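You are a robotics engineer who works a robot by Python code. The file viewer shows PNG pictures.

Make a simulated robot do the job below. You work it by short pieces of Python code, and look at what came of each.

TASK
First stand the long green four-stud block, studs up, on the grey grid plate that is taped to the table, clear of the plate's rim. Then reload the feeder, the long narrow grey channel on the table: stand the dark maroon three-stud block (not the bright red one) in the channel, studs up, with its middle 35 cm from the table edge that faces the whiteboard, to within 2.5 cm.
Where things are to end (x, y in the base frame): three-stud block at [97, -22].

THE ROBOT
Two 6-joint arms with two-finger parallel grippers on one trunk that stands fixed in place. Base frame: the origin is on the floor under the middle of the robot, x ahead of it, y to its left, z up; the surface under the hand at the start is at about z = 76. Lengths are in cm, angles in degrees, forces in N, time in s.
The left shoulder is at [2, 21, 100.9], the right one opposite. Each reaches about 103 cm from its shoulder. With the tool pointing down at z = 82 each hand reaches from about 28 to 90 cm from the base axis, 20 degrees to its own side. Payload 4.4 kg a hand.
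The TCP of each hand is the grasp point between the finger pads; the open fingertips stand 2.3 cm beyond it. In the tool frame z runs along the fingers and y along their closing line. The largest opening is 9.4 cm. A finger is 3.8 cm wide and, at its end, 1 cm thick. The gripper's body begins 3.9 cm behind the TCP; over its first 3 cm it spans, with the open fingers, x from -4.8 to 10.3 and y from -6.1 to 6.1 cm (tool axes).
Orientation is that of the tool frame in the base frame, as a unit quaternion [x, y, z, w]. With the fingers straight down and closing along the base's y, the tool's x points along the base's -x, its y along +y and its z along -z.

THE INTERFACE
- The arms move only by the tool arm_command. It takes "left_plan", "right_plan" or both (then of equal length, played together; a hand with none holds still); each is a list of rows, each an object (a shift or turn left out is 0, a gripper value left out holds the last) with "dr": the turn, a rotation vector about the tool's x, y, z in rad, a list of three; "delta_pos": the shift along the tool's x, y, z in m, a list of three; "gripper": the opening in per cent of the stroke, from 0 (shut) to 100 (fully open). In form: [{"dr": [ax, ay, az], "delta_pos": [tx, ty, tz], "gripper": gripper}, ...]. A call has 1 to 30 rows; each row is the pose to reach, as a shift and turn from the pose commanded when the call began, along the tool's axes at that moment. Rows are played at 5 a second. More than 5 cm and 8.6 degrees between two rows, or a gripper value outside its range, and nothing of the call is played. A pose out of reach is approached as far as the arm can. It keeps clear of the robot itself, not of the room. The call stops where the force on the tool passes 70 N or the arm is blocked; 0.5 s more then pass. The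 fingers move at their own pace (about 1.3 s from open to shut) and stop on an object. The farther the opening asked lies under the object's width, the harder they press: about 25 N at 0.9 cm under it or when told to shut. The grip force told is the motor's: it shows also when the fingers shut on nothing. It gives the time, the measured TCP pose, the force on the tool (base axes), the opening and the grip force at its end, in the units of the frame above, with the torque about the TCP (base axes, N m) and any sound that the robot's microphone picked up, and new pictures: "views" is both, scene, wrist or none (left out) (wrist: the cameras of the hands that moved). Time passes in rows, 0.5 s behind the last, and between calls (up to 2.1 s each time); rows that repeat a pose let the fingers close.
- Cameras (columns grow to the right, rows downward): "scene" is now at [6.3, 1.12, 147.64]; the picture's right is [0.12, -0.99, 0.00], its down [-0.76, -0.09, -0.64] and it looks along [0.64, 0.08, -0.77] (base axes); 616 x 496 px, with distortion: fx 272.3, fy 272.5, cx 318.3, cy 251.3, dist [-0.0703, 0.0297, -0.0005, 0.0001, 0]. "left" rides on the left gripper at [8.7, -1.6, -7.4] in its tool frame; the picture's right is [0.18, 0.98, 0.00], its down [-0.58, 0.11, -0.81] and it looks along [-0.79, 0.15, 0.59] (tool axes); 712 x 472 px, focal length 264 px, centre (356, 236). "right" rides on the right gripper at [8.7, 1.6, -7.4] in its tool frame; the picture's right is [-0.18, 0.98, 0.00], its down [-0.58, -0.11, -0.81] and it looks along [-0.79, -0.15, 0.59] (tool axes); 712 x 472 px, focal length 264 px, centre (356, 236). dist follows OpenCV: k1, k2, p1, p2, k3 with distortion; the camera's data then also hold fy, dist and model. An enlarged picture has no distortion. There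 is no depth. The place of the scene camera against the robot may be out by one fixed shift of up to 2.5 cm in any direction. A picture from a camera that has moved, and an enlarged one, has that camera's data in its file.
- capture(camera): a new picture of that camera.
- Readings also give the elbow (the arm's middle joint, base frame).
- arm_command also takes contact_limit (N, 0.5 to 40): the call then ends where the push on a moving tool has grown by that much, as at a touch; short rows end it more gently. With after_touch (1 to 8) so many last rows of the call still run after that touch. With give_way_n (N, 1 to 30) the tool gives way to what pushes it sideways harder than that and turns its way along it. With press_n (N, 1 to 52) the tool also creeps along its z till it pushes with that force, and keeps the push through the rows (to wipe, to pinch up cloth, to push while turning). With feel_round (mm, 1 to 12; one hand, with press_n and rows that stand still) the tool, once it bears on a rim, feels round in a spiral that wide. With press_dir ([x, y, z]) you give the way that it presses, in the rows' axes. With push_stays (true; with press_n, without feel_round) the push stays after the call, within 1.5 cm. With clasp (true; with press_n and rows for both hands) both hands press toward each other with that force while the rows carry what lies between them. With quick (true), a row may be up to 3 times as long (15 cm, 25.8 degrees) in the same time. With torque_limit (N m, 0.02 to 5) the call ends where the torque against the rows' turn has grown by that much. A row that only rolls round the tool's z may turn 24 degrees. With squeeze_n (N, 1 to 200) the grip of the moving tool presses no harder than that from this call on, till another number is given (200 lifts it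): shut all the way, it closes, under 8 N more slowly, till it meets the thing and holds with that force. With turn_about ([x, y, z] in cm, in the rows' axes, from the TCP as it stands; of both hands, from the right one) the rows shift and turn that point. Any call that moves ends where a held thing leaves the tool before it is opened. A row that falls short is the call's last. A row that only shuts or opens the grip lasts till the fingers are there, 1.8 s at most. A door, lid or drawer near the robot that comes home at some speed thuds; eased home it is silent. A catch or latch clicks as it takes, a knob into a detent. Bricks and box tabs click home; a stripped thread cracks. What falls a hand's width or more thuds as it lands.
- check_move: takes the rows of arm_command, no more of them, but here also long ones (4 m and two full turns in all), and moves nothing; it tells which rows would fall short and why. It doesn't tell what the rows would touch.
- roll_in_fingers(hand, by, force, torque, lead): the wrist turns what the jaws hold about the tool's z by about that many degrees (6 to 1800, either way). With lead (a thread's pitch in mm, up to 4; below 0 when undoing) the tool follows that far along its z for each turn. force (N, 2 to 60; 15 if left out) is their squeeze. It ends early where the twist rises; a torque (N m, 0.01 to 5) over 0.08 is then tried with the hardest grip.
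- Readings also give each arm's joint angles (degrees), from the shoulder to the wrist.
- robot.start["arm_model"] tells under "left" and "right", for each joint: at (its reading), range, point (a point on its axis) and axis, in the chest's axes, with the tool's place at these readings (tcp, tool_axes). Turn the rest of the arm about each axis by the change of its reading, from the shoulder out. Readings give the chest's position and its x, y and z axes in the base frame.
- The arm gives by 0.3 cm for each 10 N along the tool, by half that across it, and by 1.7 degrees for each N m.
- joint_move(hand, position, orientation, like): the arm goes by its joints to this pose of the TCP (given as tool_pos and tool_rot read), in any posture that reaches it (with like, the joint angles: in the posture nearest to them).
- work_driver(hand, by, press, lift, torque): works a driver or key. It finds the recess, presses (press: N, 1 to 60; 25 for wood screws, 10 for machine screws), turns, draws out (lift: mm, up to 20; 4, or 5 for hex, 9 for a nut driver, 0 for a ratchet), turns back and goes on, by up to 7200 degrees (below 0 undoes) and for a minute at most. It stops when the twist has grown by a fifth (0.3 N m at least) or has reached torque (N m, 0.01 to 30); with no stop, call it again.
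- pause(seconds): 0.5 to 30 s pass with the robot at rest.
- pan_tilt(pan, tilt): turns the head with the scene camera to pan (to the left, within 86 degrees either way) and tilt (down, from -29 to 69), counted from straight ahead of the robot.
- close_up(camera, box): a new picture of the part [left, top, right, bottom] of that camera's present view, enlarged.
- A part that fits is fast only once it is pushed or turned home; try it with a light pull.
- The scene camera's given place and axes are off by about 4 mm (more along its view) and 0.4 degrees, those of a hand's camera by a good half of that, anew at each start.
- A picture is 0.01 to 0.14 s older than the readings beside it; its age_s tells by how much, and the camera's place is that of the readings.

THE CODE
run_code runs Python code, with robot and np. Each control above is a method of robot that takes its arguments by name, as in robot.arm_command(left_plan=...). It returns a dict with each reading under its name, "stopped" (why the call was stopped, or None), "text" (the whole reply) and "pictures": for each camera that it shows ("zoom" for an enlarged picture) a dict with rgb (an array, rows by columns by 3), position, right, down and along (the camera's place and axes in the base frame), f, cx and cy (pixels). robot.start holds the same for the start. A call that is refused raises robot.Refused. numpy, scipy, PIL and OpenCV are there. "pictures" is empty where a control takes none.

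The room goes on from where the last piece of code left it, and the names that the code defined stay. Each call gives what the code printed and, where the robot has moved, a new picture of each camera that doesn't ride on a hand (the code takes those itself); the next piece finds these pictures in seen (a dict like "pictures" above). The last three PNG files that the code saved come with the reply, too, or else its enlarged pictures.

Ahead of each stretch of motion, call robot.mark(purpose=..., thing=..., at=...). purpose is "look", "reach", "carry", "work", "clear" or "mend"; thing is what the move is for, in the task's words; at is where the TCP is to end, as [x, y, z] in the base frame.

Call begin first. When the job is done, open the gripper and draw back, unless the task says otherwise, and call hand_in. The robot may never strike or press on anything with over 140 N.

Request:
begin()

```text
The code runs in /workdir/runs/start0.
t: 0.0
left_tool_pos: [63.69, 25.56, 102.37]
left_tool_rot: [0.0, 1.0, -0.001, 0.0]
left_contact_force: [0.6, 0.7, -0.2]
left_torque: [0.0, 0.03, -0.02]
left_gripper_width: 9.41
left_grip_force: 0.0
left_joint angles: [-8.2, 31.9, 0.0, 97.1, -24.0, 56.3, 22.5]
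left_elbow: [30.03, 30.03, 137.66]
right_tool_pos: [58.7, -29.7, 105.46]
right_tool_rot: [-0.001, 1.0, 0.0, 0.0]
right_contact_force: [-0.2, 0.4, 0.4]
right_torque: [-0.02, -0.02, -0.01]
right_gripper_width: 9.41
right_grip_force: 0.0
right_joint angles: [-5.9, 24.0, 0.0, 103.8, -24.0, 56.8, 20.0]
right_elbow: [24.78, -32.79, 140.23]
chest position: [-0.07, -0.08, 100.81]
chest axes: [[1.0, 0.0, 0.0], [0.0, 1.0, 0.0], [0.0, 0.0, 1.0]]
head pan, tilt: [6.9, 50.2]
at 0 s; pictures: scene
```

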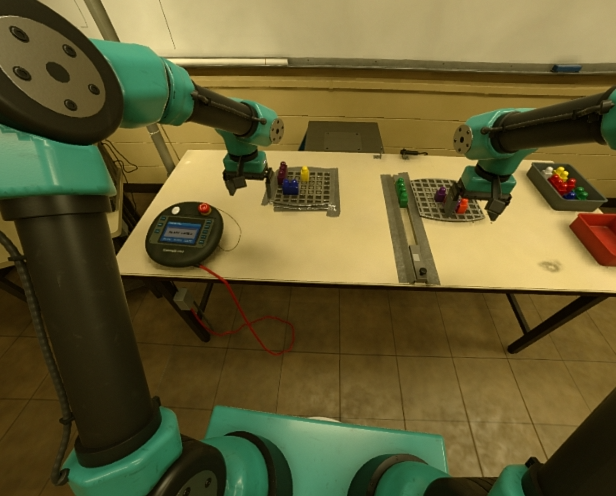

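```python
from PIL import Image
import os
print(robot.start.keys())
p=robot.start['pictures']['scene']
print({k:v for k,v in p.items() if k!='rgb'})
def sv(p,name): Image.fromarray(p['rgb']).save(name)
z1=robot.close_up(camera='scene',box=[250,140,360,228])['pictures']['zoom']; sv(z1,'z1.png')
z2=robot.close_up(camera='scene',box=[380,150,500,246])['pictures']['zoom']; sv(z2,'z2.png')
z3=robot.close_up(camera='scene',box=[340,130,616,330])['pictures']['zoom']; sv(z3,'z3.png')
print({k:v for k,v in z1.items() if k!='rgb'}, z1['rgb'].shape)
print(robot.start['arm_model'])
```

```text
dict_keys(['stopped', 'text', 't', 'left_tool_pos', 'left_tool_rot', 'left_contact_force', 'left_torque', 'left_gripper_width', 'left_grip_force', 'left_joint angles', 'left_elbow', 'right_tool_pos', 'right_tool_rot', 'right_contact_force', 'right_torque', 'right_gripper_width', 'right_grip_force', 'right_joint angles', 'right_elbow', 'chest position', 'chest axes', 'head pan, tilt', 'pictures', 'arm_model'])
{'position': array([  6.3 ,   1.12, 147.64]), 'right': array([ 0.1194, -0.9928,  0.    ]), 'down': array([-0.7625, -0.0917, -0.6404]), 'along': array([ 0.6359,  0.0765, -0.768 ]), 'f': 272.3, 'cx': 318.3, 'cy': 251.3, 'fy': 272.5, 'dist': array([-0.0703,  0.0297, -0.0005,  0.0001,  0.    ]), 'model': 'radial', 'age_s': 0.048}
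{'position': array([  6.3 ,   1.12, 147.64]), 'right': array([ 0.1194, -0.9928,  0.    ]), 'down': array([-0.7625, -0.0917, -0.6404]), 'along': array([ 0.6359,  0.0765, -0.768 ]), 'f': 1503.8, 'cx': 382.9, 'cy': 626.2, 'age_s': 0.048} (500, 616, 3)
{'left': {'at': [-8.15, 31.93, 0.0, 97.14, -24.04, 56.32, 22.55], 'range': [[-129.0, 129.0], [-84.0, 118.0], [0.0, 0.0], [2.0, 147.0], [-164.0, 164.0], [-115.0, 115.0], [-172.0, 172.0]], 'point': [[2.0, 14.84, -16.77], [2.0, 20.96, 0.0], [9.34, 24.06, 11.54], [29.92, 30.07, 36.62], [41.59, 27.03, 33.16], [63.66, 25.5, 19.2], [63.66, 25.5, 12.2]], 'axis': [[0.0, 0.3429, 0.9394], [0.1418, 0.9299, -0.3394], [0.0, 0.0, 0.0], [0.1418, 0.9299, -0.3394], [-0.7686, 0.3195, 0.5542], [0.3837, 0.9235, -0.0004], [-0.0002, 0.0005, 1.0]], 'slides': [False, False, False, False, False, False, False], 'tcp': [63.67, 25.49, 1.5], 'tool_axes': [[-1.0, 0.0002, -0.0002], [0.0002, 1.0, -0.0005], [0.0002, -0.0005, -1.0]]}, 'right': {'at': [-5.92, 24.0, 0.0, 103.75, -24.01, 56.82, 20.0], 'range': [[-129.0, 129.0], [-84.0, 118.0], [0.0, 0.0], [2.0, 147.0], [-164.0, 164.0], [-115.0, 115.0], [-172.0, 172.0]], 'point': [[2.0, -14.84, -16.77], [2.0, -20.96, 0.0], [7.68, -24.8, 12.24], [24.64, -32.83, 39.37], [36.46, -30.3, 36.02], [58.69, -29.72, 22.23], [58.69, -29.72, 15.23]], 'axis': [[0.0, 0.3429, -0.9394], [-0.1032, 0.9344, 0.3411], [0.0, 0.0, 0.0], [-0.1032, 0.9344, 0.3411], [0.7865, 0.2866, -0.5472], [-0.342, 0.9397, 0.0005], [-0.0001, 0.0005, -1.0]], 'slides': [False, False, False, False, False, False, False], 'tcp': [58.69, -29.71, 4.53], 'tool_axes': [[-1.0, -0.0001, 0.0001], [-0.0001, 1.0, 0.0005], [-0.0001, 0.0005, -1.0]]}}
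at 0 s; pictures: z1.png, z2.png, z3.png
```

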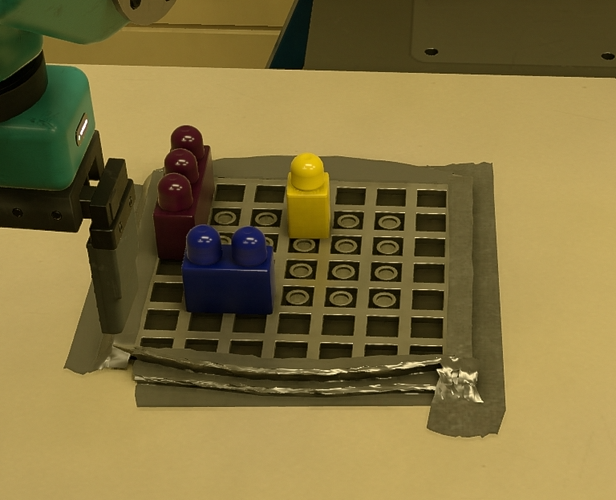

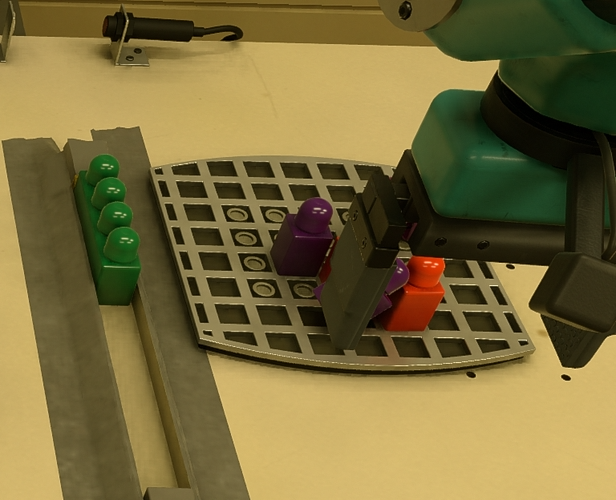

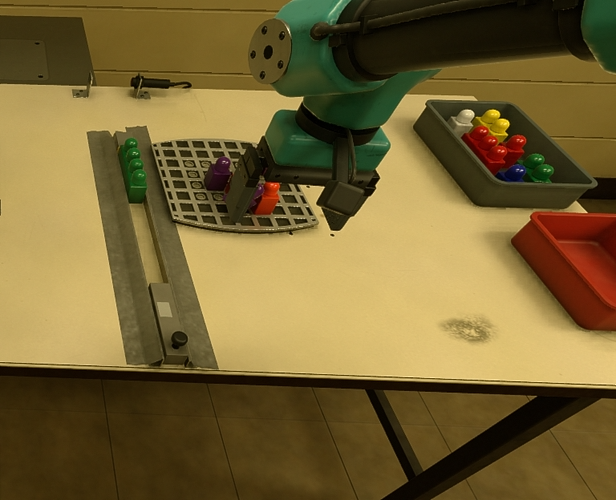

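```python
import cv2
S0=robot.start['pictures']['scene']
L0=robot.capture(camera='left')['pictures']['left']; sv(L0,'L0.png')
R0=robot.capture(camera='right')['pictures']['right']; sv(R0,'R0.png')
for p in (L0,R0): print({k:v for k,v in p.items() if k!='rgb'})
def ray(p,u,v):
    K=np.array([[p['f'],0,p['cx']],[0,p.get('fy',p['f']),p['cy']],[0,0,1.]])
    d=p.get('dist',None)
    if d is not None:
        x,y=cv2.undistortPoints(np.array([[[u,v]]],float),K,np.array(d,float))[0,0]
    else: x,y=(u-p['cx'])/p['f'],(v-p['cy'])/p.get('fy',p['f'])
    r=p['along']+x*p['right']+y*p['down']
    return np.array(p['position'],float),r/np.linalg.norm(r)
def hit(p,u,v,z):
    o,r=ray(p,u,v); return o+r*(z-o[2])/r[2]
def proj(p,P):
    d=np.array(P,float)-p['position']; X=np.array([d@p['right'],d@p['down'],d@p['along']])
    K=np.array([[p['f'],0,p['cx']],[0,p.get('fy',p['f']),p['cy']],[0,0,1.]])
    dist=np.array(p.get('dist',np.zeros(5)),float)
    return cv2.projectPoints(X[None],np.zeros(3),np.zeros(3),K,dist)[0][0,0]
def tri(obs):
    A=np.zeros((3,3));b=np.zeros(3)
    rs=[ray(*o) for o in obs]
    for o,r in rs:
        M=np.eye(3)-np.outer(r,r);A+=M;b+=M@o
    P=np.linalg.solve(A,b)
    return P,[round(float(np.linalg.norm(np.cross(P-o,r))),2) for o,r in rs]
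np.set_printoptions(precision=2,suppress=True)
print('green bottom',hit(z2,100,305,76),hit(z2,133,305,76))
print('maroon bottom',hit(z1,158,259,77),hit(z1,186,260,77))
print('table far',hit(S0,188,150,76),hit(z3,0,84,76),hit(z3,470,96,76))
print('table near',hit(z3,0,363,76),hit(z3,610,385,76))
```

```text
{'position': array([ 54.98,  23.85, 109.68]), 'right': array([-1.851e-01,  9.827e-01, -9.000e-04]), 'down': array([0.5819, 0.1104, 0.8058]), 'along': array([ 0.792 ,  0.1486, -0.5922]), 'f': 264.4, 'cx': 356.0, 'cy': 236.0, 'age_s': 0.036}
{'position': array([ 49.83, -28.02, 112.77]), 'right': array([ 1.833e-01,  9.830e-01, -7.000e-04]), 'down': array([ 0.5821, -0.108 ,  0.8059]), 'along': array([ 0.7922, -0.1481, -0.5921]), 'f': 264.4, 'cx': 356.0, 'cy': 236.0, 'age_s': 0.03}
green bottom [ 91.86 -21.4   76.  ] [ 92.18 -24.04  76.  ]
maroon bottom [99.19 29.69 77.  ] [99.32 27.53 77.  ]
table far [124.73  82.69  76.  ] [130.46   5.23  76.  ] [ 138.04 -100.31   76.  ]
table near [53.89 -0.02 76.  ] [ 60.54 -86.56  76.  ]
at 0 s; pictures: L0.png, R0.png
```

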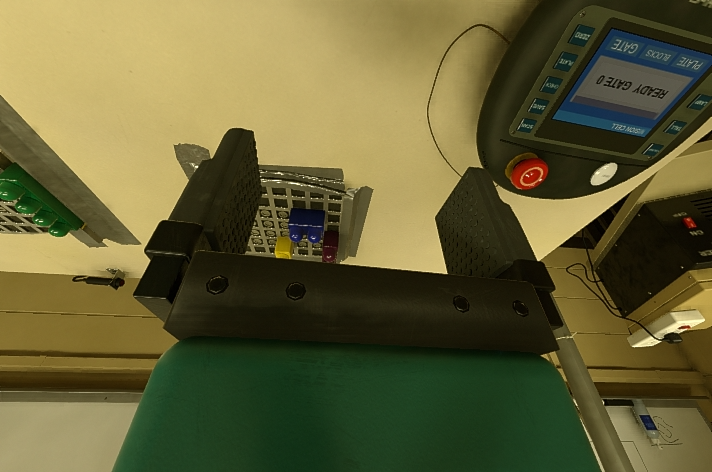

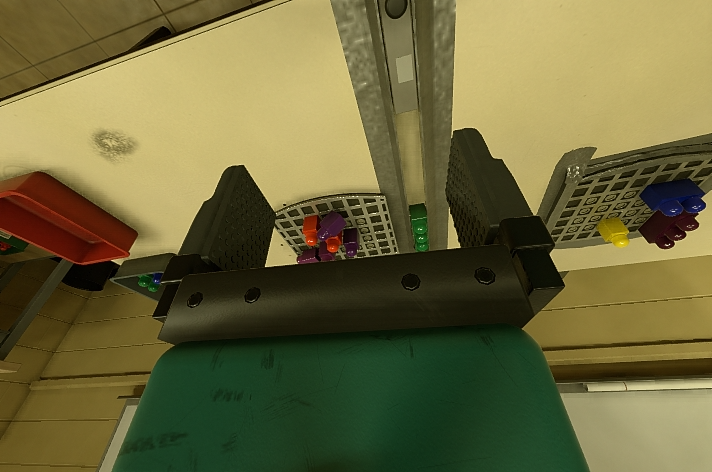

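```python
def cu(cam,box,name):
    p=robot.close_up(camera=cam,box=box)['pictures']['zoom']; sv(p,name); return p
zR1=cu('right',[540,140,712,254],'a.png')
zR2=cu('right',[360,185,480,265],'b.png')
zL1=cu('left',[240,165,390,265],'c.png')
```

```text
at 0 s; pictures: a.png, b.png, c.png
```

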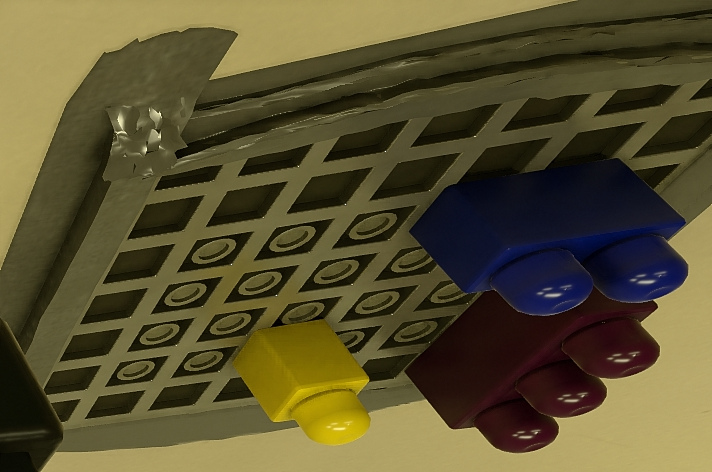

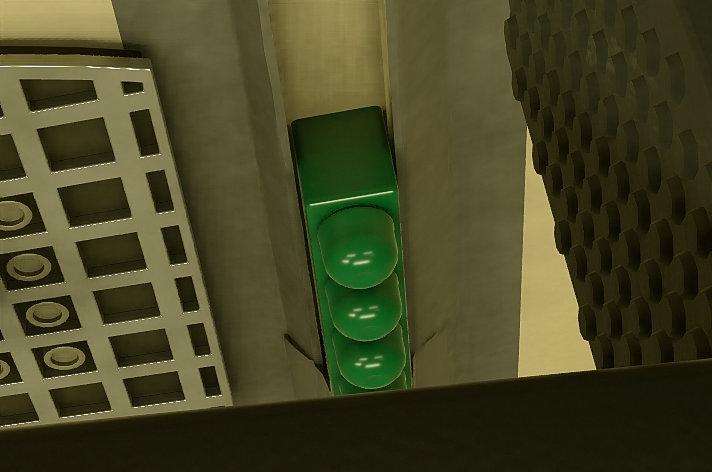

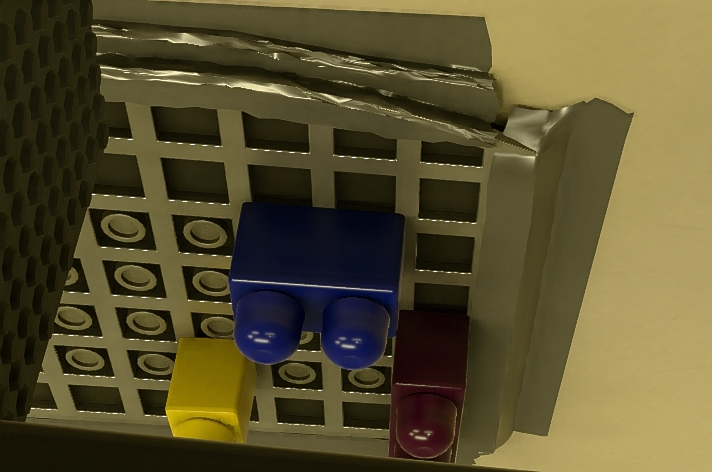

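```python
zS1=cu('scene',[268,155,324,200],'a.png')
zS2=cu('scene',[375,168,431,213],'b.png')
zS3=cu('scene',[290,165,350,213],'c.png')
```

```text
at 0 s; pictures: a.png, b.png, c.png
```

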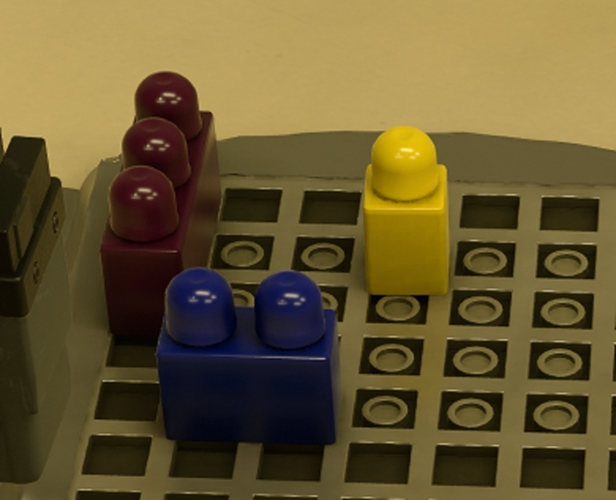

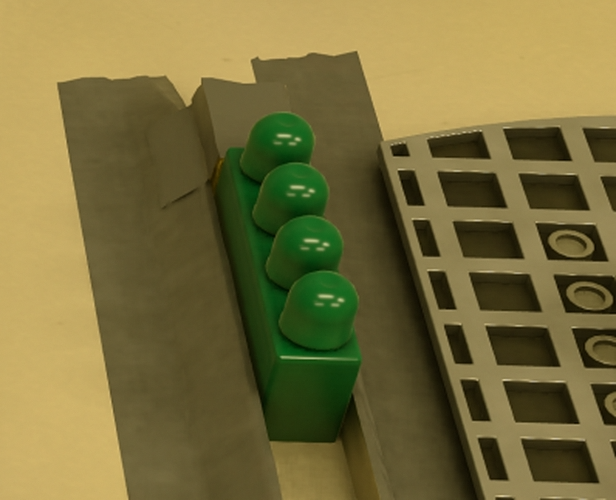

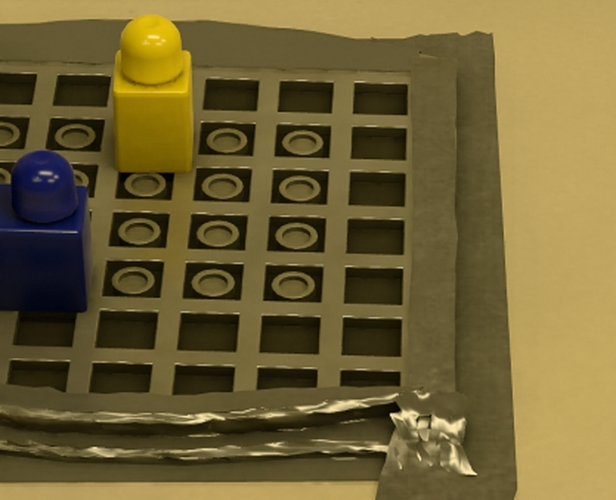

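```python
F={
'bTL':[(zS1,159,361),(zL1,398,291),(zR1,686,222)],
'bTR':[(zS1,333,361),(zL1,231,279),(zR1,489,267)],
'bBL':[(zS1,167,439),(zL1,404,214),(zR1,617,158)],
'bBR':[(zS1,335,443),(zL1,243,202),(zR1,446,187)],
'yTL':[(zS1,365,203),(zL1,244,414),(zR1,369,379)],
'yTR':[(zS1,447,203),(zL1,166,408),(zR1,295,391)],
'yBR':[(zS1,446,294),(zL1,179,338),(zR1,254,331)],
'mTL':[(zS1,103,249),(zL1,467,387)],
'mTR':[(zS1,180,252),(zL1,393,383)],
'gTL':[(zS2,277,357),(zR2,397,191)],
'gTR':[(zS2,360,362),(zR2,307,204)],
'gBR':[(zS2,336,441),(zR2,291,121)],
'r1':[(zS3,293,285),(zR1,214,251)],
'r2':[(zS3,213,283),(zR1,292,238)],
'r3':[(zS3,133,281),(zR1,372,226),(zL1,123,227)],
'r4':[(zS3,302,142),(zR1,136,370)],
'r5':[(zS3,139,231),(zR1,337,271),(zL1,135,277)],
'r6':[(zS3,226,140),(zR1,203,360),(zL1,87,359)],
}
for k,o in F.items(): print(k,*tri(o))
from scipy.optimize import least_squares
from scipy.spatial.transform import Rotation as Rot
def camid(p):
    return 0 if abs(p['position'][0]-6.3)<1 else (1 if p['position'][1]>0 else 2)
def adj(p,x):
    q=dict(p); R=Rot.from_rotvec(x[3:6]).as_matrix()
    q['position']=p['position']+x[:3]
    for k in('right','down','along'): q[k]=R@p[k]
    return q
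keys=list(F)
def res(x):
    r=[]
    for i,k in enumerate(keys):
        P=x[18+3*i:21+3*i]
        for p,u,v in F[k]:
            c=camid(p); r+=list((proj(adj(p,x[6*c:6*c+6]),P)-[u,v])/1.5)
    r+=list(x[0:3]/1.4)+list(x[3:6]/np.radians(.3))
    for c in(1,2): r+=list(x[6*c:6*c+3]/.2)+list(x[6*c+3:6*c+6]/np.radians(.2))
    return np.array(r)
x0=np.concatenate([np.zeros(18)]+[tri(F[k])[0] for k in keys])
sol=least_squares(res,x0); X=sol.x
for c in range(3): print(X[6*c:6*c+3],np.degrees(X[6*c+3:6*c+6]))
for i,k in enumerate(keys): print(k,X[18+3*i:21+3*i])
print(np.sqrt(np.mean(sol.fun**2)))
```

```text
bTL [92.97 25.53 80.14] [0.77, 0.48, 0.4]
bTR [94.06 19.2  80.03] [0.75, 0.63, 0.25]
bBL [92.94 25.52 76.35] [0.96, 0.55, 0.51]
bBR [93.28 19.18 76.5 ] [0.95, 0.52, 0.51]
yTL [103.17  19.61  80.13] [0.95, 0.49, 0.56]
yTR [103.24  16.33  80.29] [1.03, 0.58, 0.52]
yBR [103.01  16.31  76.5 ] [0.98, 0.55, 0.52]
mTL [94.9  28.17 83.4 ] [0.54, 0.54]
mTR [94.92 25.33 83.52] [0.51, 0.51]
gTL [ 93.78 -21.28  77.74] [0.48, 0.48]
gTR [ 94.11 -24.37  77.57] [0.46, 0.46]
gBR [ 93.88 -24.43  73.85] [0.53, 0.53]
r1 [97.49 12.03 75.42] [0.53, 0.53]
r2 [97.22 15.31 75.4 ] [0.55, 0.55]
r3 [93.08 15.86 78.46] [2.06, 1.0, 1.29]
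r4 [107.63  12.88  75.22] [0.52, 0.52]
r5 [96.09 16.08 78.5 ] [2.09, 1.01, 1.3]
r6 [102.54  13.5   78.43] [2.07, 1.01, 1.25]
[-2.82 -4.85  4.92] [0.54 1.38 0.95]
[ 0.32 -0.15 -0.43] [ 0.14 -0.39 -0.18]
[-0.27  0.25  0.33] [-0.09 -0.29 -0.04]
bTL [92.08 24.7  80.75]
bTR [93.24 18.42 80.53]
bBL [92.11 24.74 76.92]
bBR [92.54 18.43 76.99]
yTL [102.24  18.79  80.77]
yTR [102.42  15.54  80.87]
yBR [102.15  15.53  77.04]
mTL [98.56 28.24 80.61]
mTR [98.79 25.18 80.59]
gTL [ 83.81 -22.59  85.68]
gTR [ 82.83 -25.1   86.56]
gBR [ 83.07 -25.16  83.12]
r1 [93.88  9.49 78.02]
r2 [93.98 12.88 77.7 ]
r3 [92.57 15.01 78.79]
r4 [103.6   10.43  77.86]
r5 [95.54 15.25 78.87]
r6 [101.89  12.7   78.86]
3.8235249096092665
at 0 s; pictures: none, as the robot has not moved
```

```python
F['r2']=[(zS3,213,283),(zR1,292,238),(zL1,123,227)]
F['r3']=[(zS3,133,281),(zR1,372,226),(zL1,205,233)]
F['r5']=[(zS3,218,233),(zR1,260,283),(zL1,135,277)]
F['r6']=[(zS3,226,140),(zR1,203,360),(zL1,158,364)]
F['r4']=[(zS3,302,142),(zR1,136,370),(zL1,87,359)]
for k,o in F.items(): print(k,*tri(o))
keys=list(F)
x0=np.concatenate([np.zeros(18)]+[tri(F[k])[0] for k in keys])
sol=least_squares(res,x0,loss='soft_l1'); X=sol.x
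for c in range(3): print(X[6*c:6*c+3],np.degrees(X[6*c+3:6*c+6]))
for i,k in enumerate(keys): print(k,X[18+3*i:21+3*i])
print(np.sqrt(np.mean(sol.fun**2)))
```

```text
bTL [92.97 25.53 80.14] [0.77, 0.48, 0.4]
bTR [94.06 19.2  80.03] [0.75, 0.63, 0.25]
bBL [92.94 25.52 76.35] [0.96, 0.55, 0.51]
bBR [93.28 19.18 76.5 ] [0.95, 0.52, 0.51]
yTL [103.17  19.61  80.13] [0.95, 0.49, 0.56]
yTR [103.24  16.33  80.29] [1.03, 0.58, 0.52]
yBR [103.01  16.31  76.5 ] [0.98, 0.55, 0.52]
mTL [94.9  28.17 83.4 ] [0.54, 0.54]
mTR [94.92 25.33 83.52] [0.51, 0.51]
gTL [ 93.78 -21.28  77.74] [0.48, 0.48]
gTR [ 94.11 -24.37  77.57] [0.46, 0.46]
gBR [ 93.88 -24.43  73.85] [0.53, 0.53]
r1 [97.49 12.03 75.42] [0.53, 0.53]
r2 [95.75 14.39 76.44] [0.96, 0.53, 0.51]
r3 [95.59 17.64 76.37] [0.95, 0.51, 0.53]
r4 [105.75  11.94  76.38] [0.97, 0.52, 0.53]
r5 [98.98 14.62 76.45] [0.97, 0.53, 0.52]
r6 [105.58  15.17  76.32] [0.99, 0.55, 0.54]
[-0.   -0.7  -0.06] [-0.19  0.39 -0.07]
[ 0.    0.01 -0.03] [ 0.03 -0.01  0.05]
[-0.    0.01  0.03] [ 0.06 -0.12 -0.02]
bTL [92.63 25.07 80.16]
bTR [93.62 18.8  79.82]
bBL [92.63 25.09 76.32]
bBR [93.04 18.79 76.41]
yTL [102.79  19.22  80.09]
yTR [102.88  15.93  80.22]
yBR [102.71  15.91  76.41]
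mTL [99.38 28.64 79.72]
mTR [98.68 25.45 80.36]
gTL [ 91.05 -21.66  79.53]
gTR [ 91.13 -24.59  79.56]
gBR [ 91.13 -24.67  75.82]
r1 [95.76 10.8  76.35]
r2 [95.53 14.01 76.32]
r3 [95.34 17.25 76.27]
r4 [105.46  11.56  76.27]
r5 [98.73 14.24 76.34]
r6 [105.26  14.78  76.24]
1.1877058545317174
at 0 s; pictures: none, as the robot has not moved
```

```python
zS4=cu('scene',[380,198,450,255],'a.png')
zS5=cu('scene',[385,238,450,291],'b.png')
zR3=cu('right',[320,90,500,210],'c.png')
```

```text
at 0 s; pictures: a.png, b.png, c.png
```

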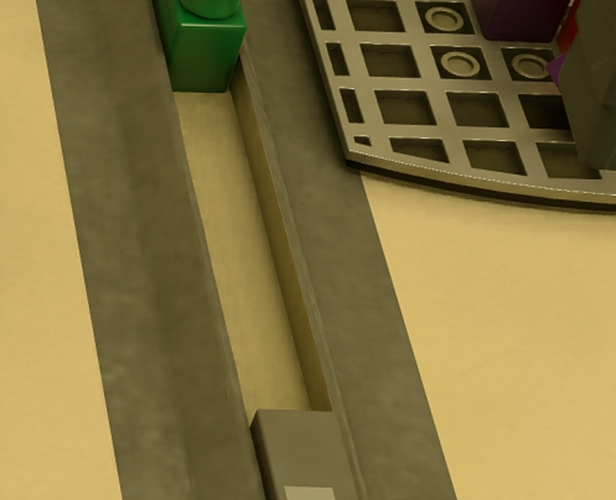

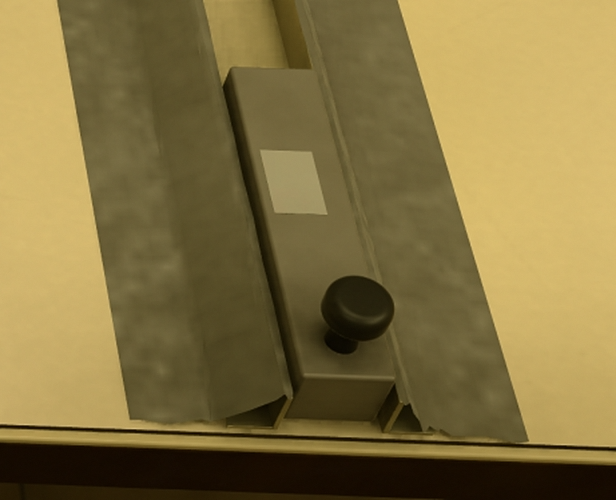

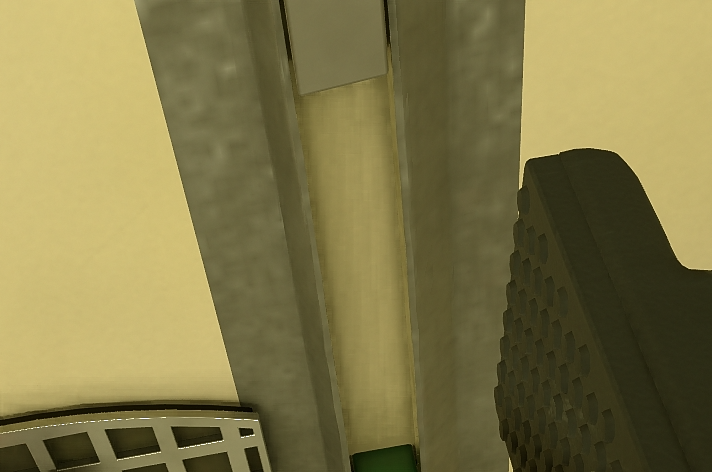

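```python
zR4=cu('right',[310,0,490,120],'d.png')
zR5=cu('right',[265,180,435,293],'e.png')
zS6=cu('scene',[350,125,470,222],'f.png')
```

```text
at 0 s; pictures: d.png, e.png, f.png
```

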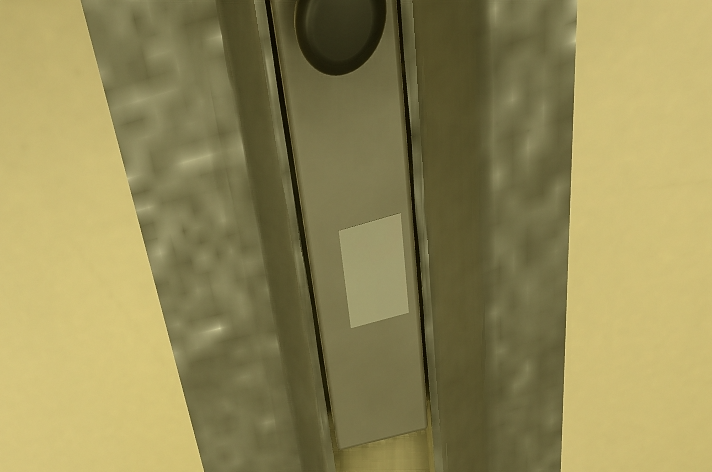

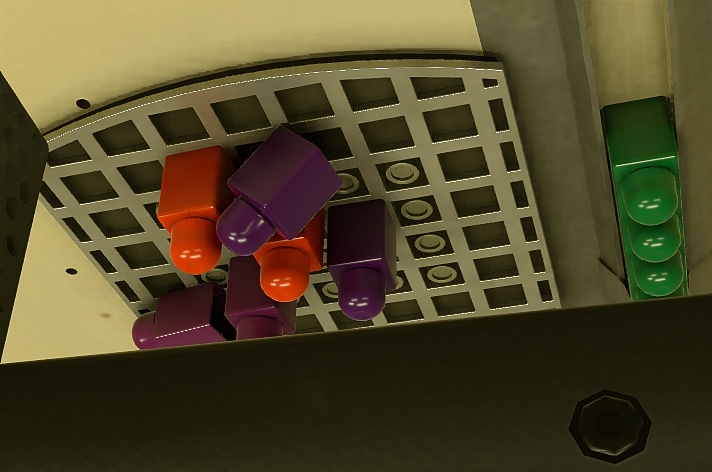

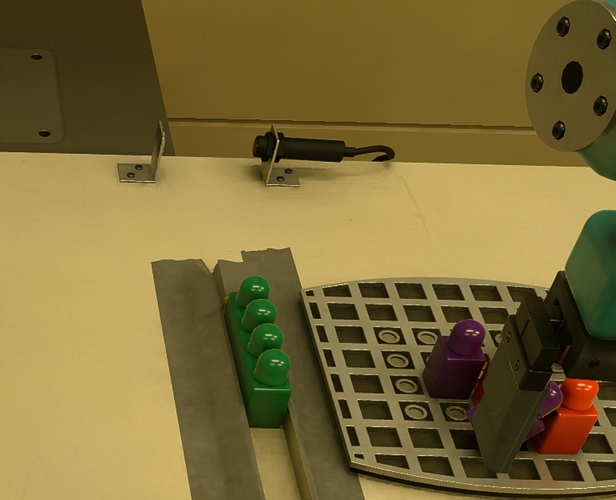

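```python
zL2=cu('left',[0,150,160,256],'a.png')
zL3=cu('left',[0,205,160,311],'b.png')
zL4=cu('left',[295,215,360,268],'c.png')
```

```text
at 0 s; pictures: a.png, b.png, c.png
```

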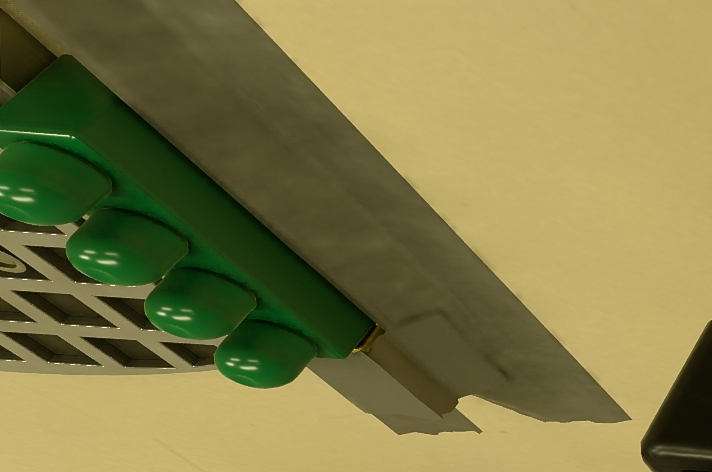

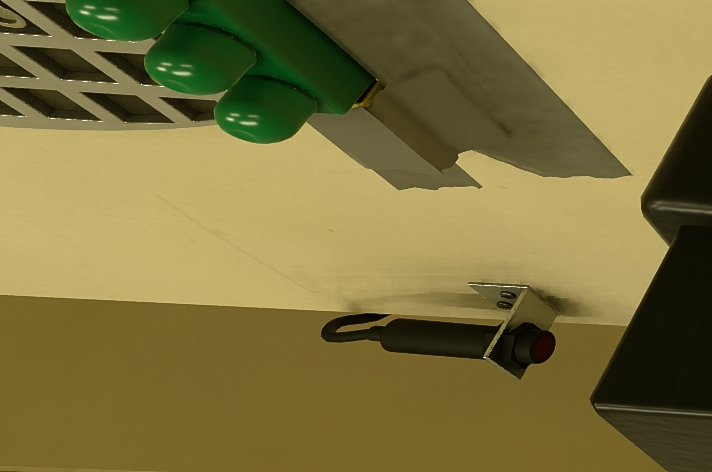

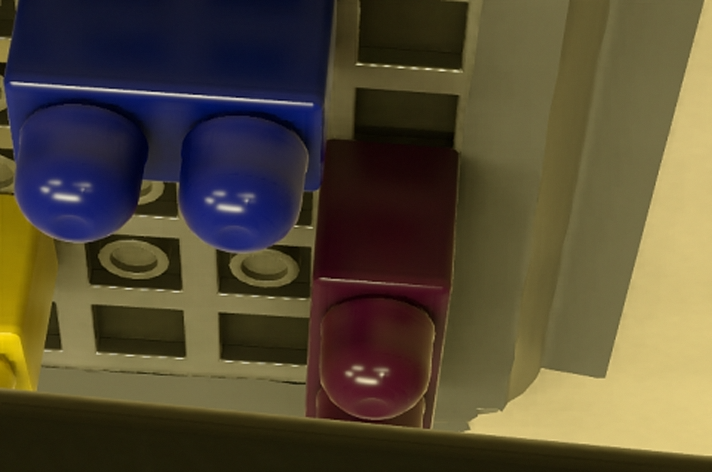

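```python
F.update({
'lab1':[(zS5,260,150),(zR4,409,312)],'lab2':[(zS5,312,151),(zR4,351,327)],
'lab3':[(zS5,275,213),(zR4,401,213)],'lab4':[(zS5,328,214),(zR4,339,231)],
'pu1':[(zS5,232,67),(zR4,424,428)],'pu2':[(zS5,314,70),(zR4,340,447)],
'q1':[(zS4,460,63),(zR5,402,172)],'q2':[(zS4,443,18),(zR5,417,210)],'q3':[(zS2,570,242),(zR5,441,274)],
'dot1':[(z2,471,375),(zR5,83,103)],'dot2':[(z2,510,266),(zR5,71,271)],
'tp1':[(zS2,57,82),(zL2,632,420)],'tp2':[(zS2,357,52),(zL2,399,434)],'tp3':[(zS2,251,58),(zL2,482,432)],
'gFL':[(zS2,227,149),(zL2,347,359)],
'stop':[(zS2,203,78),(zL2,442,418)],
'brk':[(zS6,300,185),(zL3,468,283)],
'tpa':[(z1,137,406),(zL1,485,17)],'tpb':[(z1,66,369),(zL1,633,113)],
'mFR':[(zS1,213,112),(zR1,452,429)],
})
F['gTL']=[(zS2,277,357),(zR2,397,191),(zL2,76,136)]
keys=list(F)
x0=np.concatenate([np.zeros(18)]+[tri(F[k])[0] for k in keys])
sol=least_squares(res,x0,loss='soft_l1'); X=sol.x
for c in range(3): print(X[6*c:6*c+3],np.degrees(X[6*c+3:6*c+6]))
PT={k:X[18+3*i:21+3*i] for i,k in enumerate(keys)}
def A0(p): c=camid(p); return adj(p,X[6*c:6*c+6])
for k in keys: print(k,PT[k],[np.round(proj(A0(p),PT[k])-[u,v],1).tolist() for p,u,v in F[k]])
```

```text
[ 0.17 -0.31 -0.66] [-0.22  0.22 -0.17]
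[ 0.08  0.   -0.08] [0.04 0.01 0.1 ]
[-0.08  0.    0.09] [ 0.12 -0.1   0.04]
bTL [92.44 25.1  80.29] [[-1.3, -5.6], [-0.9, -1.6], [-0.3, -0.5]]
bTR [93.46 18.87 79.92] [[-0.4, -1.8], [-0.4, 0.1], [-0.3, -15.7]]
bBL [92.44 25.12 76.47] [[0.5, 0.4], [0.5, -0.2], [0.2, 0.9]]
bBR [92.89 18.86 76.53] [[0.3, 0.5], [0.2, 0.3], [0.1, 0.2]]
yTL [102.61  19.29  80.19] [[-4.4, 2.8], [-1.3, 0.6], [-0.4, 1.7]]
yTR [102.74  16.02  80.31] [[-1.6, 4.2], [-0.9, 2.9], [-0.5, 0.4]]
yBR [102.56  16.    76.51] [[1.6, -0.8], [1.0, -0.6], [0.4, -0.3]]
mTL [99.3  28.67 79.75] [[0.0, 0.0], [0.0, 0.0]]
mTR [98.56 25.49 80.42] [[-0.0, -0.3], [-0.0, -0.4]]
gTL [ 91.49 -21.49  79.13] [[0.2, 0.1], [0.1, -0.5], [-0.0, 0.6]]
gTR [ 91.69 -24.45  79.06] [[0.0, -0.7], [-0.1, -0.6]]
gBR [ 91.67 -24.54  75.31] [[0.0, 0.3], [0.1, 0.3]]
r1 [95.69 10.93 76.4 ] [[-0.0, 0.0], [0.0, 0.0]]
r2 [95.4  14.11 76.41] [[0.8, 0.2], [0.3, 0.4], [0.5, -0.2]]
r3 [95.2  17.33 76.38] [[0.9, -0.2], [0.2, -0.1], [0.6, -0.1]]
r4 [105.33  11.67  76.35] [[0.1, -0.0], [0.0, -0.2], [0.0, 0.2]]
r5 [98.6  14.34 76.43] [[0.6, 0.3], [0.2, 0.1], [0.4, 0.2]]
r6 [105.11  14.88  76.33] [[0.5, -0.0], [0.2, 0.4], [0.4, -0.4]]
lab1 [ 65.6  -23.73  78.19] [[-0.1, -0.2], [-0.2, -0.2]]
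lab2 [ 65.69 -25.53  78.27] [[0.1, 0.2], [0.1, 0.1]]
lab3 [ 62.81 -23.94  78.19] [[-0.4, -0.7], [-0.5, -0.4]]
lab4 [ 62.93 -25.75  78.25] [[-0.3, -0.4], [-0.4, -0.3]]
pu1 [ 69.6  -23.22  77.97] [[0.3, 0.7], [0.4, 0.5]]
pu2 [ 69.64 -26.1   78.16] [[0.3, 0.6], [0.5, 0.5]]
q1 [ 93.51 -34.97  76.5 ] [[-0.0, 0.8], [0.2, 1.0]]
q2 [ 96.87 -34.72  76.41] [[0.0, -0.1], [-0.0, -0.2]]
q3 [103.56 -34.35  76.2 ] [[0.0, -0.0], [0.0, -0.0]]
dot1 [ 86.13 -49.52  75.83] [[-0.2, -0.3], [-0.2, -0.1]]
dot2 [100.78 -56.57  75.04] [[-0.0, 0.0], [-0.0, 0.0]]
tp1 [113.22 -14.94  75.28] [[-0.0, -0.3], [-0.0, -0.4]]
tp2 [117.14 -27.68  75.16] [[-0.0, -0.4], [-0.0, -0.5]]
tp3 [115.92 -23.13  75.29] [[-0.0, -0.0], [-0.0, -0.0]]
gFL [104.02 -20.54  79.03] [[-0.0, -0.8], [0.0, -1.0]]
stop [109.48 -20.08  78.41] [[0.0, 0.5], [0.0, 0.7]]
brk [127.48 -29.57  75.31] [[0.1, 0.5], [0.0, 0.3]]
tpa [82.98 26.91 75.51] [[-0.3, 0.3], [-0.1, 0.1]]
tpb [87.08 33.16 74.74] [[-0.2, 0.2], [-0.1, 0.1]]
mFR [107.91  26.03  80.36] [[0.0, -0.1], [0.0, -0.2]]
at 0 s; pictures: none, as the robot has not moved
```

```python
zG1=cu('scene',[205,125,300,210],'a.png')
zG2=cu('scene',[432,140,532,228],'b.png')
print(hit(A0(zS1),103,249,80.25),hit(A0(zS1),180,252,80.25),hit(A0(zL4),451,289,80.25),hit(A0(zL4),313,279,80.25))
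print(hit(A0(zL4),459,150,76.45),hit(A0(zL4),327,139,76.45))
print('stud tops',tri([(A0(zS1),141,174),(A0(zL4),372,401),(A0(zR1),636,369)]))
print('blue stud',tri([(A0(zS1),198,276),(A0(zL4),236,237),(A0(zR1),661,295)]),tri([(A0(zS1),289,279),(A0(zL4),72,226),(A0(zR1),561,305)]))
```

```text
[98.61 28.46 80.25] [98.77 25.55 80.25] [98.74 28.54 80.25] [98.91 25.48 80.25]
[98.59 28.56 76.45] [98.75 25.5  76.45]
stud tops (array([99.86, 27.03, 82.71]), [0.08, 0.03, 0.05])
blue stud (array([93.97, 23.7 , 82.76]), [0.01, 0.01, 0.01]) (array([94.34, 20.48, 82.6 ]), [0.04, 0.05, 0.08])
at 0 s; pictures: a.png, b.png
```

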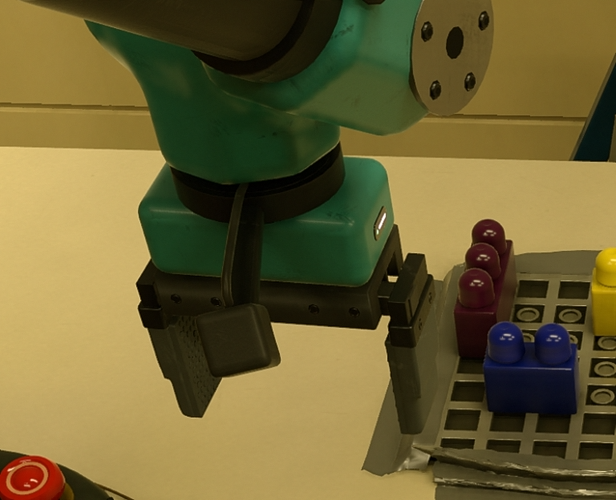

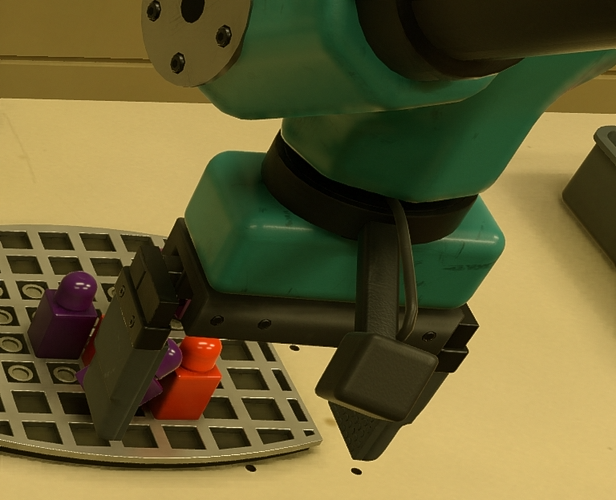

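```python
st=robot.start
def T(r,h): return np.array(r[h+'_tool_pos'],float),Rot.from_quat(r[h+'_tool_rot']).as_matrix()
pL,RL=T(st,'left'); pR,RR=T(st,'right')
def tl(a,b):
    P,e=tri([(A0(zG1),*a),(A0(L0),*b)]); return RL.T@(P-pL),e
def tr(a,b):
    P,e=tri([(A0(zG2),*a),(A0(R0),*b)]); return RR.T@(P-pR),e
for n,a,b in [('s1',(176,299),(521,308)),('s2',(215,302),(461,303)),('s3',(314,309),(295,290)),('s4',(354,312),(217,285)),('railB',(376,329),(197,250)),('railT',(380,290),(163,329)),('tip+',(201,417),(469,167)),('tip-',(402,433),(252,131)),('house',(368,283),(180,341))]:
    print(n,*tl(a,b))
for n,a,b in [('s1',(216,320),(484,275)),('s2',(264,324),(410,282)),('s4',(428,335),(194,300)),('tip+',(118,440),(453,131)),('tip-',(353,460),(244,166))]:
    print(n,*tr(a,b))
def toolhit(p,pos,R,u,v,ax,val):
    o,r=ray(p,u,v); o=R.T@(o-pos); r=R.T@r; return o+r*(val-o[ax])/r[ax]
for uv in [(469,167),(435,219),(448,273),(499,274)]: print(uv,toolhit(L0,pL,RL,*uv,1,4.7))
for uv in [(252,131),(262,190),(245,252),(212,250)]: print(uv,toolhit(L0,pL,RL,*uv,1,-4.7))
# side faces seen from scene
for uv in [(398,225),(380,287),(376,329),(388,172),(395,222),(370,283),(368,225)]: print('L',uv,toolhit(A0(zG1),pL,RL,*uv,1,-5.3))
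for uv in [(178,218),(210,291),(192,330),(165,246),(184,212),(212,156),(245,225),(215,290)]: print('R',uv,toolhit(A0(zG2),pR,RR,*uv,1,5.3))
for uv in [(78,372),(101,436),(121,268),(139,345),(145,237),(163,283)]: print('Rf',uv,toolhit(A0(zG2),pR,RR,*uv,1,5.9))
```

```text
s1 [ 2.42  4.16 -4.49] [0.04, 0.04]
s2 [ 2.2   2.5  -4.36] [0.01, 0.01]
s3 [ 2.4  -2.04 -4.48] [0.04, 0.04]
s4 [ 2.47 -3.83 -4.52] [0.03, 0.03]
railB [ 2.33 -4.62 -3.58] [0.06, 0.06]
railT [ 1.8  -4.92 -5.33] [0.03, 0.03]
tip+ [1.78 4.95 2.54] [0.04, 0.04]
tip- [ 1.78 -4.73  2.58] [0.03, 0.03]
house [ 1.8  -4.45 -5.61] [0.01, 0.01]
s1 [ 2.54  3.7  -4.45] [0.16, 0.16]
s2 [ 2.51  1.88 -4.44] [0.14, 0.14]
s4 [ 2.01 -4.73 -4.15] [0.13, 0.13]
tip+ [1.9  4.58 2.59] [0.12, 0.12]
tip- [ 2.25 -4.77  2.21] [0.07, 0.07]
(469, 167) [2.05 4.7  2.21]
(435, 219) [-1.58  4.7   2.17]
(448, 273) [-1.54  4.7  -1.24]
(499, 274) [ 1.56  4.7  -2.92]
(252, 131) [ 1.97 -4.7   2.39]
(262, 190) [-1.59 -4.7   2.67]
(245, 252) [-1.8  -4.7  -0.99]
(212, 250) [ 1.47 -4.7  -3.  ]
L (398, 225) [-0.86 -5.3  -6.81]
L (380, 287) [ 2.77 -5.3  -6.14]
L (376, 329) [ 4.17 -5.3  -5.03]
L (388, 172) [-0.68 -5.3  -9.43]
L (395, 222) [-0.53 -5.3  -7.17]
L (370, 283) [ 3.88 -5.3  -7.08]
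L (368, 225) [ 2.89 -5.3  -9.15]
R (178, 218) [-0.85  5.3  -6.85]
R (210, 291) [ 4.09  5.3  -7.08]
R (192, 330) [ 4.27  5.3  -5.39]
R (165, 246) [-0.8   5.3  -5.56]
R (184, 212) [-0.61  5.3  -7.29]
R (212, 156) [-0.56  5.3  -9.8 ]
R (245, 225) [ 4.1   5.3  -9.98]
R (215, 290) [ 4.38  5.3  -7.35]
Rf (78, 372) [-1.79  5.9   1.9 ]
Rf (101, 436) [2.81 5.9  1.49]
Rf (121, 268) [-2.29  5.9  -3.34]
Rf (139, 345) [ 2.2   5.9  -2.91]
Rf (145, 237) [-1.48  5.9  -5.46]
Rf (163, 283) [ 1.68  5.9  -5.57]
at 0 s; pictures: none, as the robot has not moved
```

```python
def boxedges(lo,hi):
    import itertools
    V=[np.array(v,float) for v in itertools.product(*zip(lo,hi))]
    return [(a,b) for i,a in enumerate(V) for b in V[i+1:] if (a!=b).sum()==1]
def draw(p,segs,name,img=None,col=(255,0,0)):
    im=np.ascontiguousarray(p['rgb'].copy() if img is None else img)
    for a,b in segs:
        if (a-p['position'])@p['along']<.3 or (b-p['position'])@p['along']<.3: continue
        u=proj(p,a);v=proj(p,b)
        if max(abs(u).max(),abs(v).max())>2e4: continue
        cv2.line(im,tuple(int(round(t*16)) for t in u),tuple(int(round(t*16)) for t in v),col,1,cv2.LINE_AA,4)
    if name: Image.fromarray(im).save(name)
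    return im
def tb(pos,R,lo,hi): return [(pos+R@a,pos+R@b) for a,b in boxedges(lo,hi)]
def bright(p,g=0.6): return (255*(p['rgb']/255.)**g).astype(np.uint8)
for z,pos,R,n in((zG1,pL,RL,'a.png'),(zG2,pR,RR,'b.png')):
    im=draw(A0(z),tb(pos,R,[-2.5,-4.8,-5.6],[2.5,4.8,-3.9]),None,bright(z))
    im=draw(A0(z),tb(pos,R,[-2.9,-4.9,-9.2],[2.9,4.9,-9.19]),None,im,(255,255,0))
    im=draw(A0(z),tb(pos,R,[-1.9,4.7,-3],[1.9,5.7,2.3])+tb(pos,R,[-1.9,-5.7,-3],[1.9,-4.7,2.3]),n,im,(0,255,255))
```

```text
at 0 s; pictures: a.png, b.png
```

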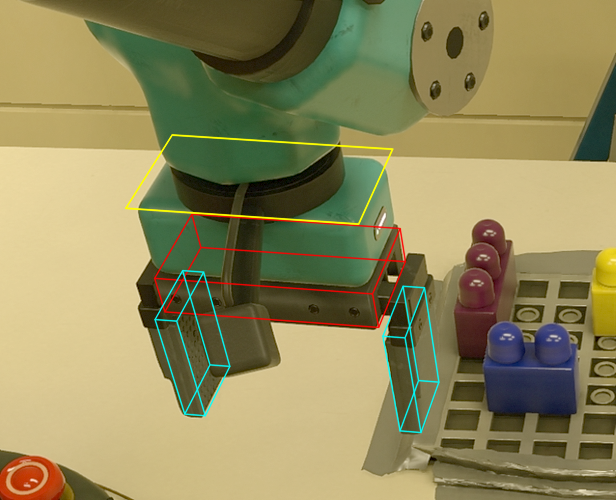

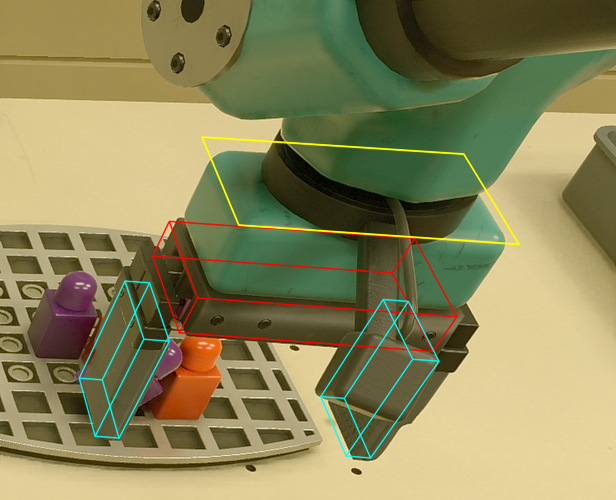

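```python
AM=st['arm_model']; CH=np.array(st['chest position'])
def fk(h,q,full=False):
    m=AM[h]; R=np.eye(3); t=np.zeros(3); pts=[]
    for i in range(7):
        a=np.array(m['axis'][i]); p=np.array(m['point'][i]); pts.append(R@p+t+CH)
        if np.linalg.norm(a)<.5: continue
        Ri=Rot.from_rotvec(a/np.linalg.norm(a)*np.radians(q[i]-m['at'][i])).as_matrix()
        t=t+R@(p-Ri@p); R=R@Ri
    P=R@np.array(m['tcp'])+t+CH; Rt=R@np.array(m['tool_axes']).T
    return (P,Rt,pts) if full else (P,Rt)
IDX=[0,1,3,4,5,6]
def ik(h,P,R,q0):
    def f(x):
        q=np.zeros(7);q[IDX]=x; p,r=fk(h,q)
        return np.concatenate([p-P,30*Rot.from_matrix(r@R.T).as_rotvec()])
    x0=np.array(q0,float)[IDX]; x0[2]=max(x0[2],20)
    lo=-np.ones(6)*720; lo[2]=15.5
    s=least_squares(f,x0,bounds=(lo,np.ones(6)*720)); q=np.zeros(7);q[IDX]=s.x
    return q,float(np.linalg.norm(s.fun))
def ori(yaw,tilt,up=False):
    y,t=np.radians([yaw,tilt]); f=np.array([np.cos(y),np.sin(y),0]); l=np.array([-np.sin(y),np.cos(y),0])
    z=f*np.sin(t)-np.array([0,0,1])*np.cos(t); yy=-l if up else l
    return np.column_stack([np.cross(yy,z),yy,z])
qL=st['left_joint angles']; qR=st['right_joint angles']
for n,h,P,yaw in [('green pick','right',[93.6,-22.85,80.7],4.3),('green place','right',[93.0,10.7,81.8],4.3),('green place y12','right',[93.0,10.2,81.8],12),('maroon pick','left',[99.8,27.05,82.4],3.3),('maroon place','right',[94,-22.8,80.7],4.3)]:
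    for t in (35,40,45,50,55):
        q,e=ik(h,np.array(P),ori(yaw,t),qL if h=='left' else qR)
        print(n,t,q.round(1),round(e,2))
# wall height from the left camera
def hitplane(p,u,v,P0,n):
    o,r=ray(p,u,v); return o+r*((np.array(P0)-o)@n)/(r@n)
ya=np.radians(4.3); lat=np.array([-np.sin(ya),np.cos(ya),0]); fw=np.array([np.cos(ya),np.sin(ya),0])
for uv in[(0,5),(118,98),(250,215),(377,324)]: print(hitplane(A0(zL2),*uv,PT['gTL']+lat*.3,lat))
for uv in[(288,398),(403,403),(275,427),(385,432),(303,377),(394,379)]: print(uv,hitplane(A0(zS5),*uv,hit(A0(zS5),275,427,75.4),fw))
```

```text
green pick 35 [ -0.9  73.7   0.   50.  -36.5  24.9  19.4] 0.0
green pick 40 [  0.5  71.4   0.   58.5 -54.5  15.1  36.8] 0.0
green pick 45 [   4.7   70.     0.    65.  -100.6    7.9   80.1] 0.0
green pick 50 [   8.3   70.2    0.    62.7 -144.     5.3  120.7] 0.0
green pick 55 [   9.3   71.4    0.    52.1  155.5   -0.7 -179.7] 0.0
green place 35 [-22.5  94.6   0.   19.1 -39.7  43.2  35.5] 1.48
green place 40 [-22.2  95.    0.   20.1 -44.8  38.9  39.8] 0.41
green place 45 [-20.9  89.1   0.   37.  -64.6  28.5  60.3] 0.0
green place 50 [-18.8  86.3   0.   45.9 -88.3  23.8  82.9] 0.0
green place 55 [ -15.7   89.7    0.    21.4  125.3  -25.8 -137.7] 0.0
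green place y12 35 [-21.7  94.2   0.   18.  -32.8  42.1  23. ] 1.18
green place y12 40 [-21.4  94.6   0.   18.8 -36.2  37.2  25.9] 0.08
green place y12 45 [-19.8  86.8   0.   40.8 -60.1  22.6  50.5] 0.0
green place y12 50 [-17.1  84.3   0.   49.4 -90.8  16.8  79.6] 0.0
green place y12 55 [ -13.4   87.2    0.    27.4  135.2  -18.3 -151.6] 0.0
maroon pick 35 [  0.1  86.1   0.   17.2 -28.2  40.8  12. ] 2.77
maroon pick 40 [  0.4  86.5   0.   17.7 -29.9  35.9  13.4] 1.69
maroon pick 45 [  0.7  86.9   0.   18.4 -32.1  30.7  15.4] 0.68
maroon pick 50 [  1.8  82.8   0.   31.  -46.5  19.2  30. ] 0.0
maroon pick 55 [  6.   78.8   0.   44.3 -97.8   8.9  79.7] 0.0
maroon place 35 [ -1.1  74.6   0.   47.6 -34.8  26.1  17.7] 0.0
maroon place 40 [  0.2  72.3   0.   56.2 -50.7  16.2  33.1] 0.0
maroon place 45 [  4.2  70.6   0.   63.8 -95.1   8.1  75. ] 0.0
maroon place 50 [   8.1   70.8    0.    61.9 -140.6    5.2  117.4] 0.0
maroon place 55 [   9.4   71.9    0.    51.5  159.9   -0.7 -184.1] 0.0
[ 87.23 -21.51  77.64]
[ 91.24 -21.21  77.36]
[ 97.01 -20.77  77.37]
[103.84 -20.26  77.26]
(288, 398) [ 55.78 -23.9   77.16]
(403, 403) [ 56.06 -27.69  77.12]
(275, 427) [ 55.78 -23.96  75.4 ]
(385, 432) [ 56.06 -27.65  75.34]
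(303, 377) [ 55.79 -24.04  78.42]
(394, 379) [ 56.01 -26.97  78.49]
at 0 s; pictures: none, as the robot has not moved
```

```python
CMD={'left':[pL.copy(),RL.copy()],'right':[pR.copy(),RR.copy()]}
def row(h,P,R,g=None):
    p0,R0_=CMD[h]
    d={'delta_pos':(R0_.T@(np.array(P,float)-p0)/100).tolist(),'dr':Rot.from_matrix(R0_.T@R).as_rotvec().tolist()}
    if g is not None: d['gripper']=float(g)
    return d
def chk(**kw):
    r=robot.check_move(**{h+'_plan':[row(h,*w) for w in ws] for h,ws in kw.items()}); return r['text']
for t in (40,42,44):
  for P,y in (([92.6,10.7,81.8],4.3),([92.6,10.2,81.8],10)):
    print(t,P,y,ik('right',np.array(P),ori(y,t),qR)[0].round(0),ik('right',np.array([93.2,-22.85,80.7]),ori(4.3,t),qR)[0].round(0))
    print(chk(right=[([93.2,-22.85,80.7],ori(4.3,t)),([92.5,-22.85,87],ori(4.3,t)),(np.array(P)+[0,0,5],ori(y,t)),(P,ori(y,t))]))
for t in (48,50,52):
    P=[99.8,27.05,82.4]
    print(t,ik('left',np.array(P),ori(3.3,t),qL)[0].round(0),chk(left=[(P,ori(3.3,t))]))
# plate outline
for uv in [(410,70),(402,385),(455,58),(456,390),(330,392),(240,398),(150,400),(330,440),(150,452)]: print(uv,hit(A0(zS3),*uv,76.45))
```

```text
40 [92.6, 10.7, 81.8] 4.3 [-22.  95.   0.  20. -45.  39.  40.] [  1.  71.   0.  61. -59.  14.  41.]
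every row is in reach
40 [92.6, 10.2, 81.8] 10 [-21.  91.   0.  29. -44.  33.  36.] [  1.  71.   0.  61. -59.  14.  41.]
every row is in reach
42 [92.6, 10.7, 81.8] 4.3 [-22.  90.   0.  32. -55.  32.  51.] [  2.  70.   0.  64. -76.  11.  57.]
every row is in reach
42 [92.6, 10.2, 81.8] 10 [-21.  88.   0.  37. -52.  28.  45.] [  2.  70.   0.  64. -76.  11.  57.]
every row is in reach
44 [92.6, 10.7, 81.8] 4.3 [-21.  88.   0.  39. -64.  29.  60.] [  4.  69.   0.  66. -96.   8.  76.]
every row is in reach
44 [92.6, 10.2, 81.8] 10 [-20.  86.   0.  42. -62.  24.  54.] [  4.  69.   0.  66. -96.   8.  76.]
every row is in reach
48 [  1.  87.   0.  19. -34.  27.  17.] every row is in reach
50 [  2.  83.   0.  31. -46.  19.  30.] every row is in reach
52 [  3.  80.   0.  39. -65.  13.  48.] every row is in reach
(410, 70) [110.97   7.58  76.45]
(402, 385) [90.04  6.02 76.45]
(455, 58) [112.11   5.7   76.45]
(456, 390) [90.    3.91 76.45]
(330, 392) [89.29  8.75 76.45]
(240, 398) [88.53 12.16 76.45]
(150, 400) [87.99 15.59 76.45]
(330, 440) [86.53  8.45 76.45]
(150, 452) [85.03 15.15 76.45]
at 0 s; pictures: scene
```

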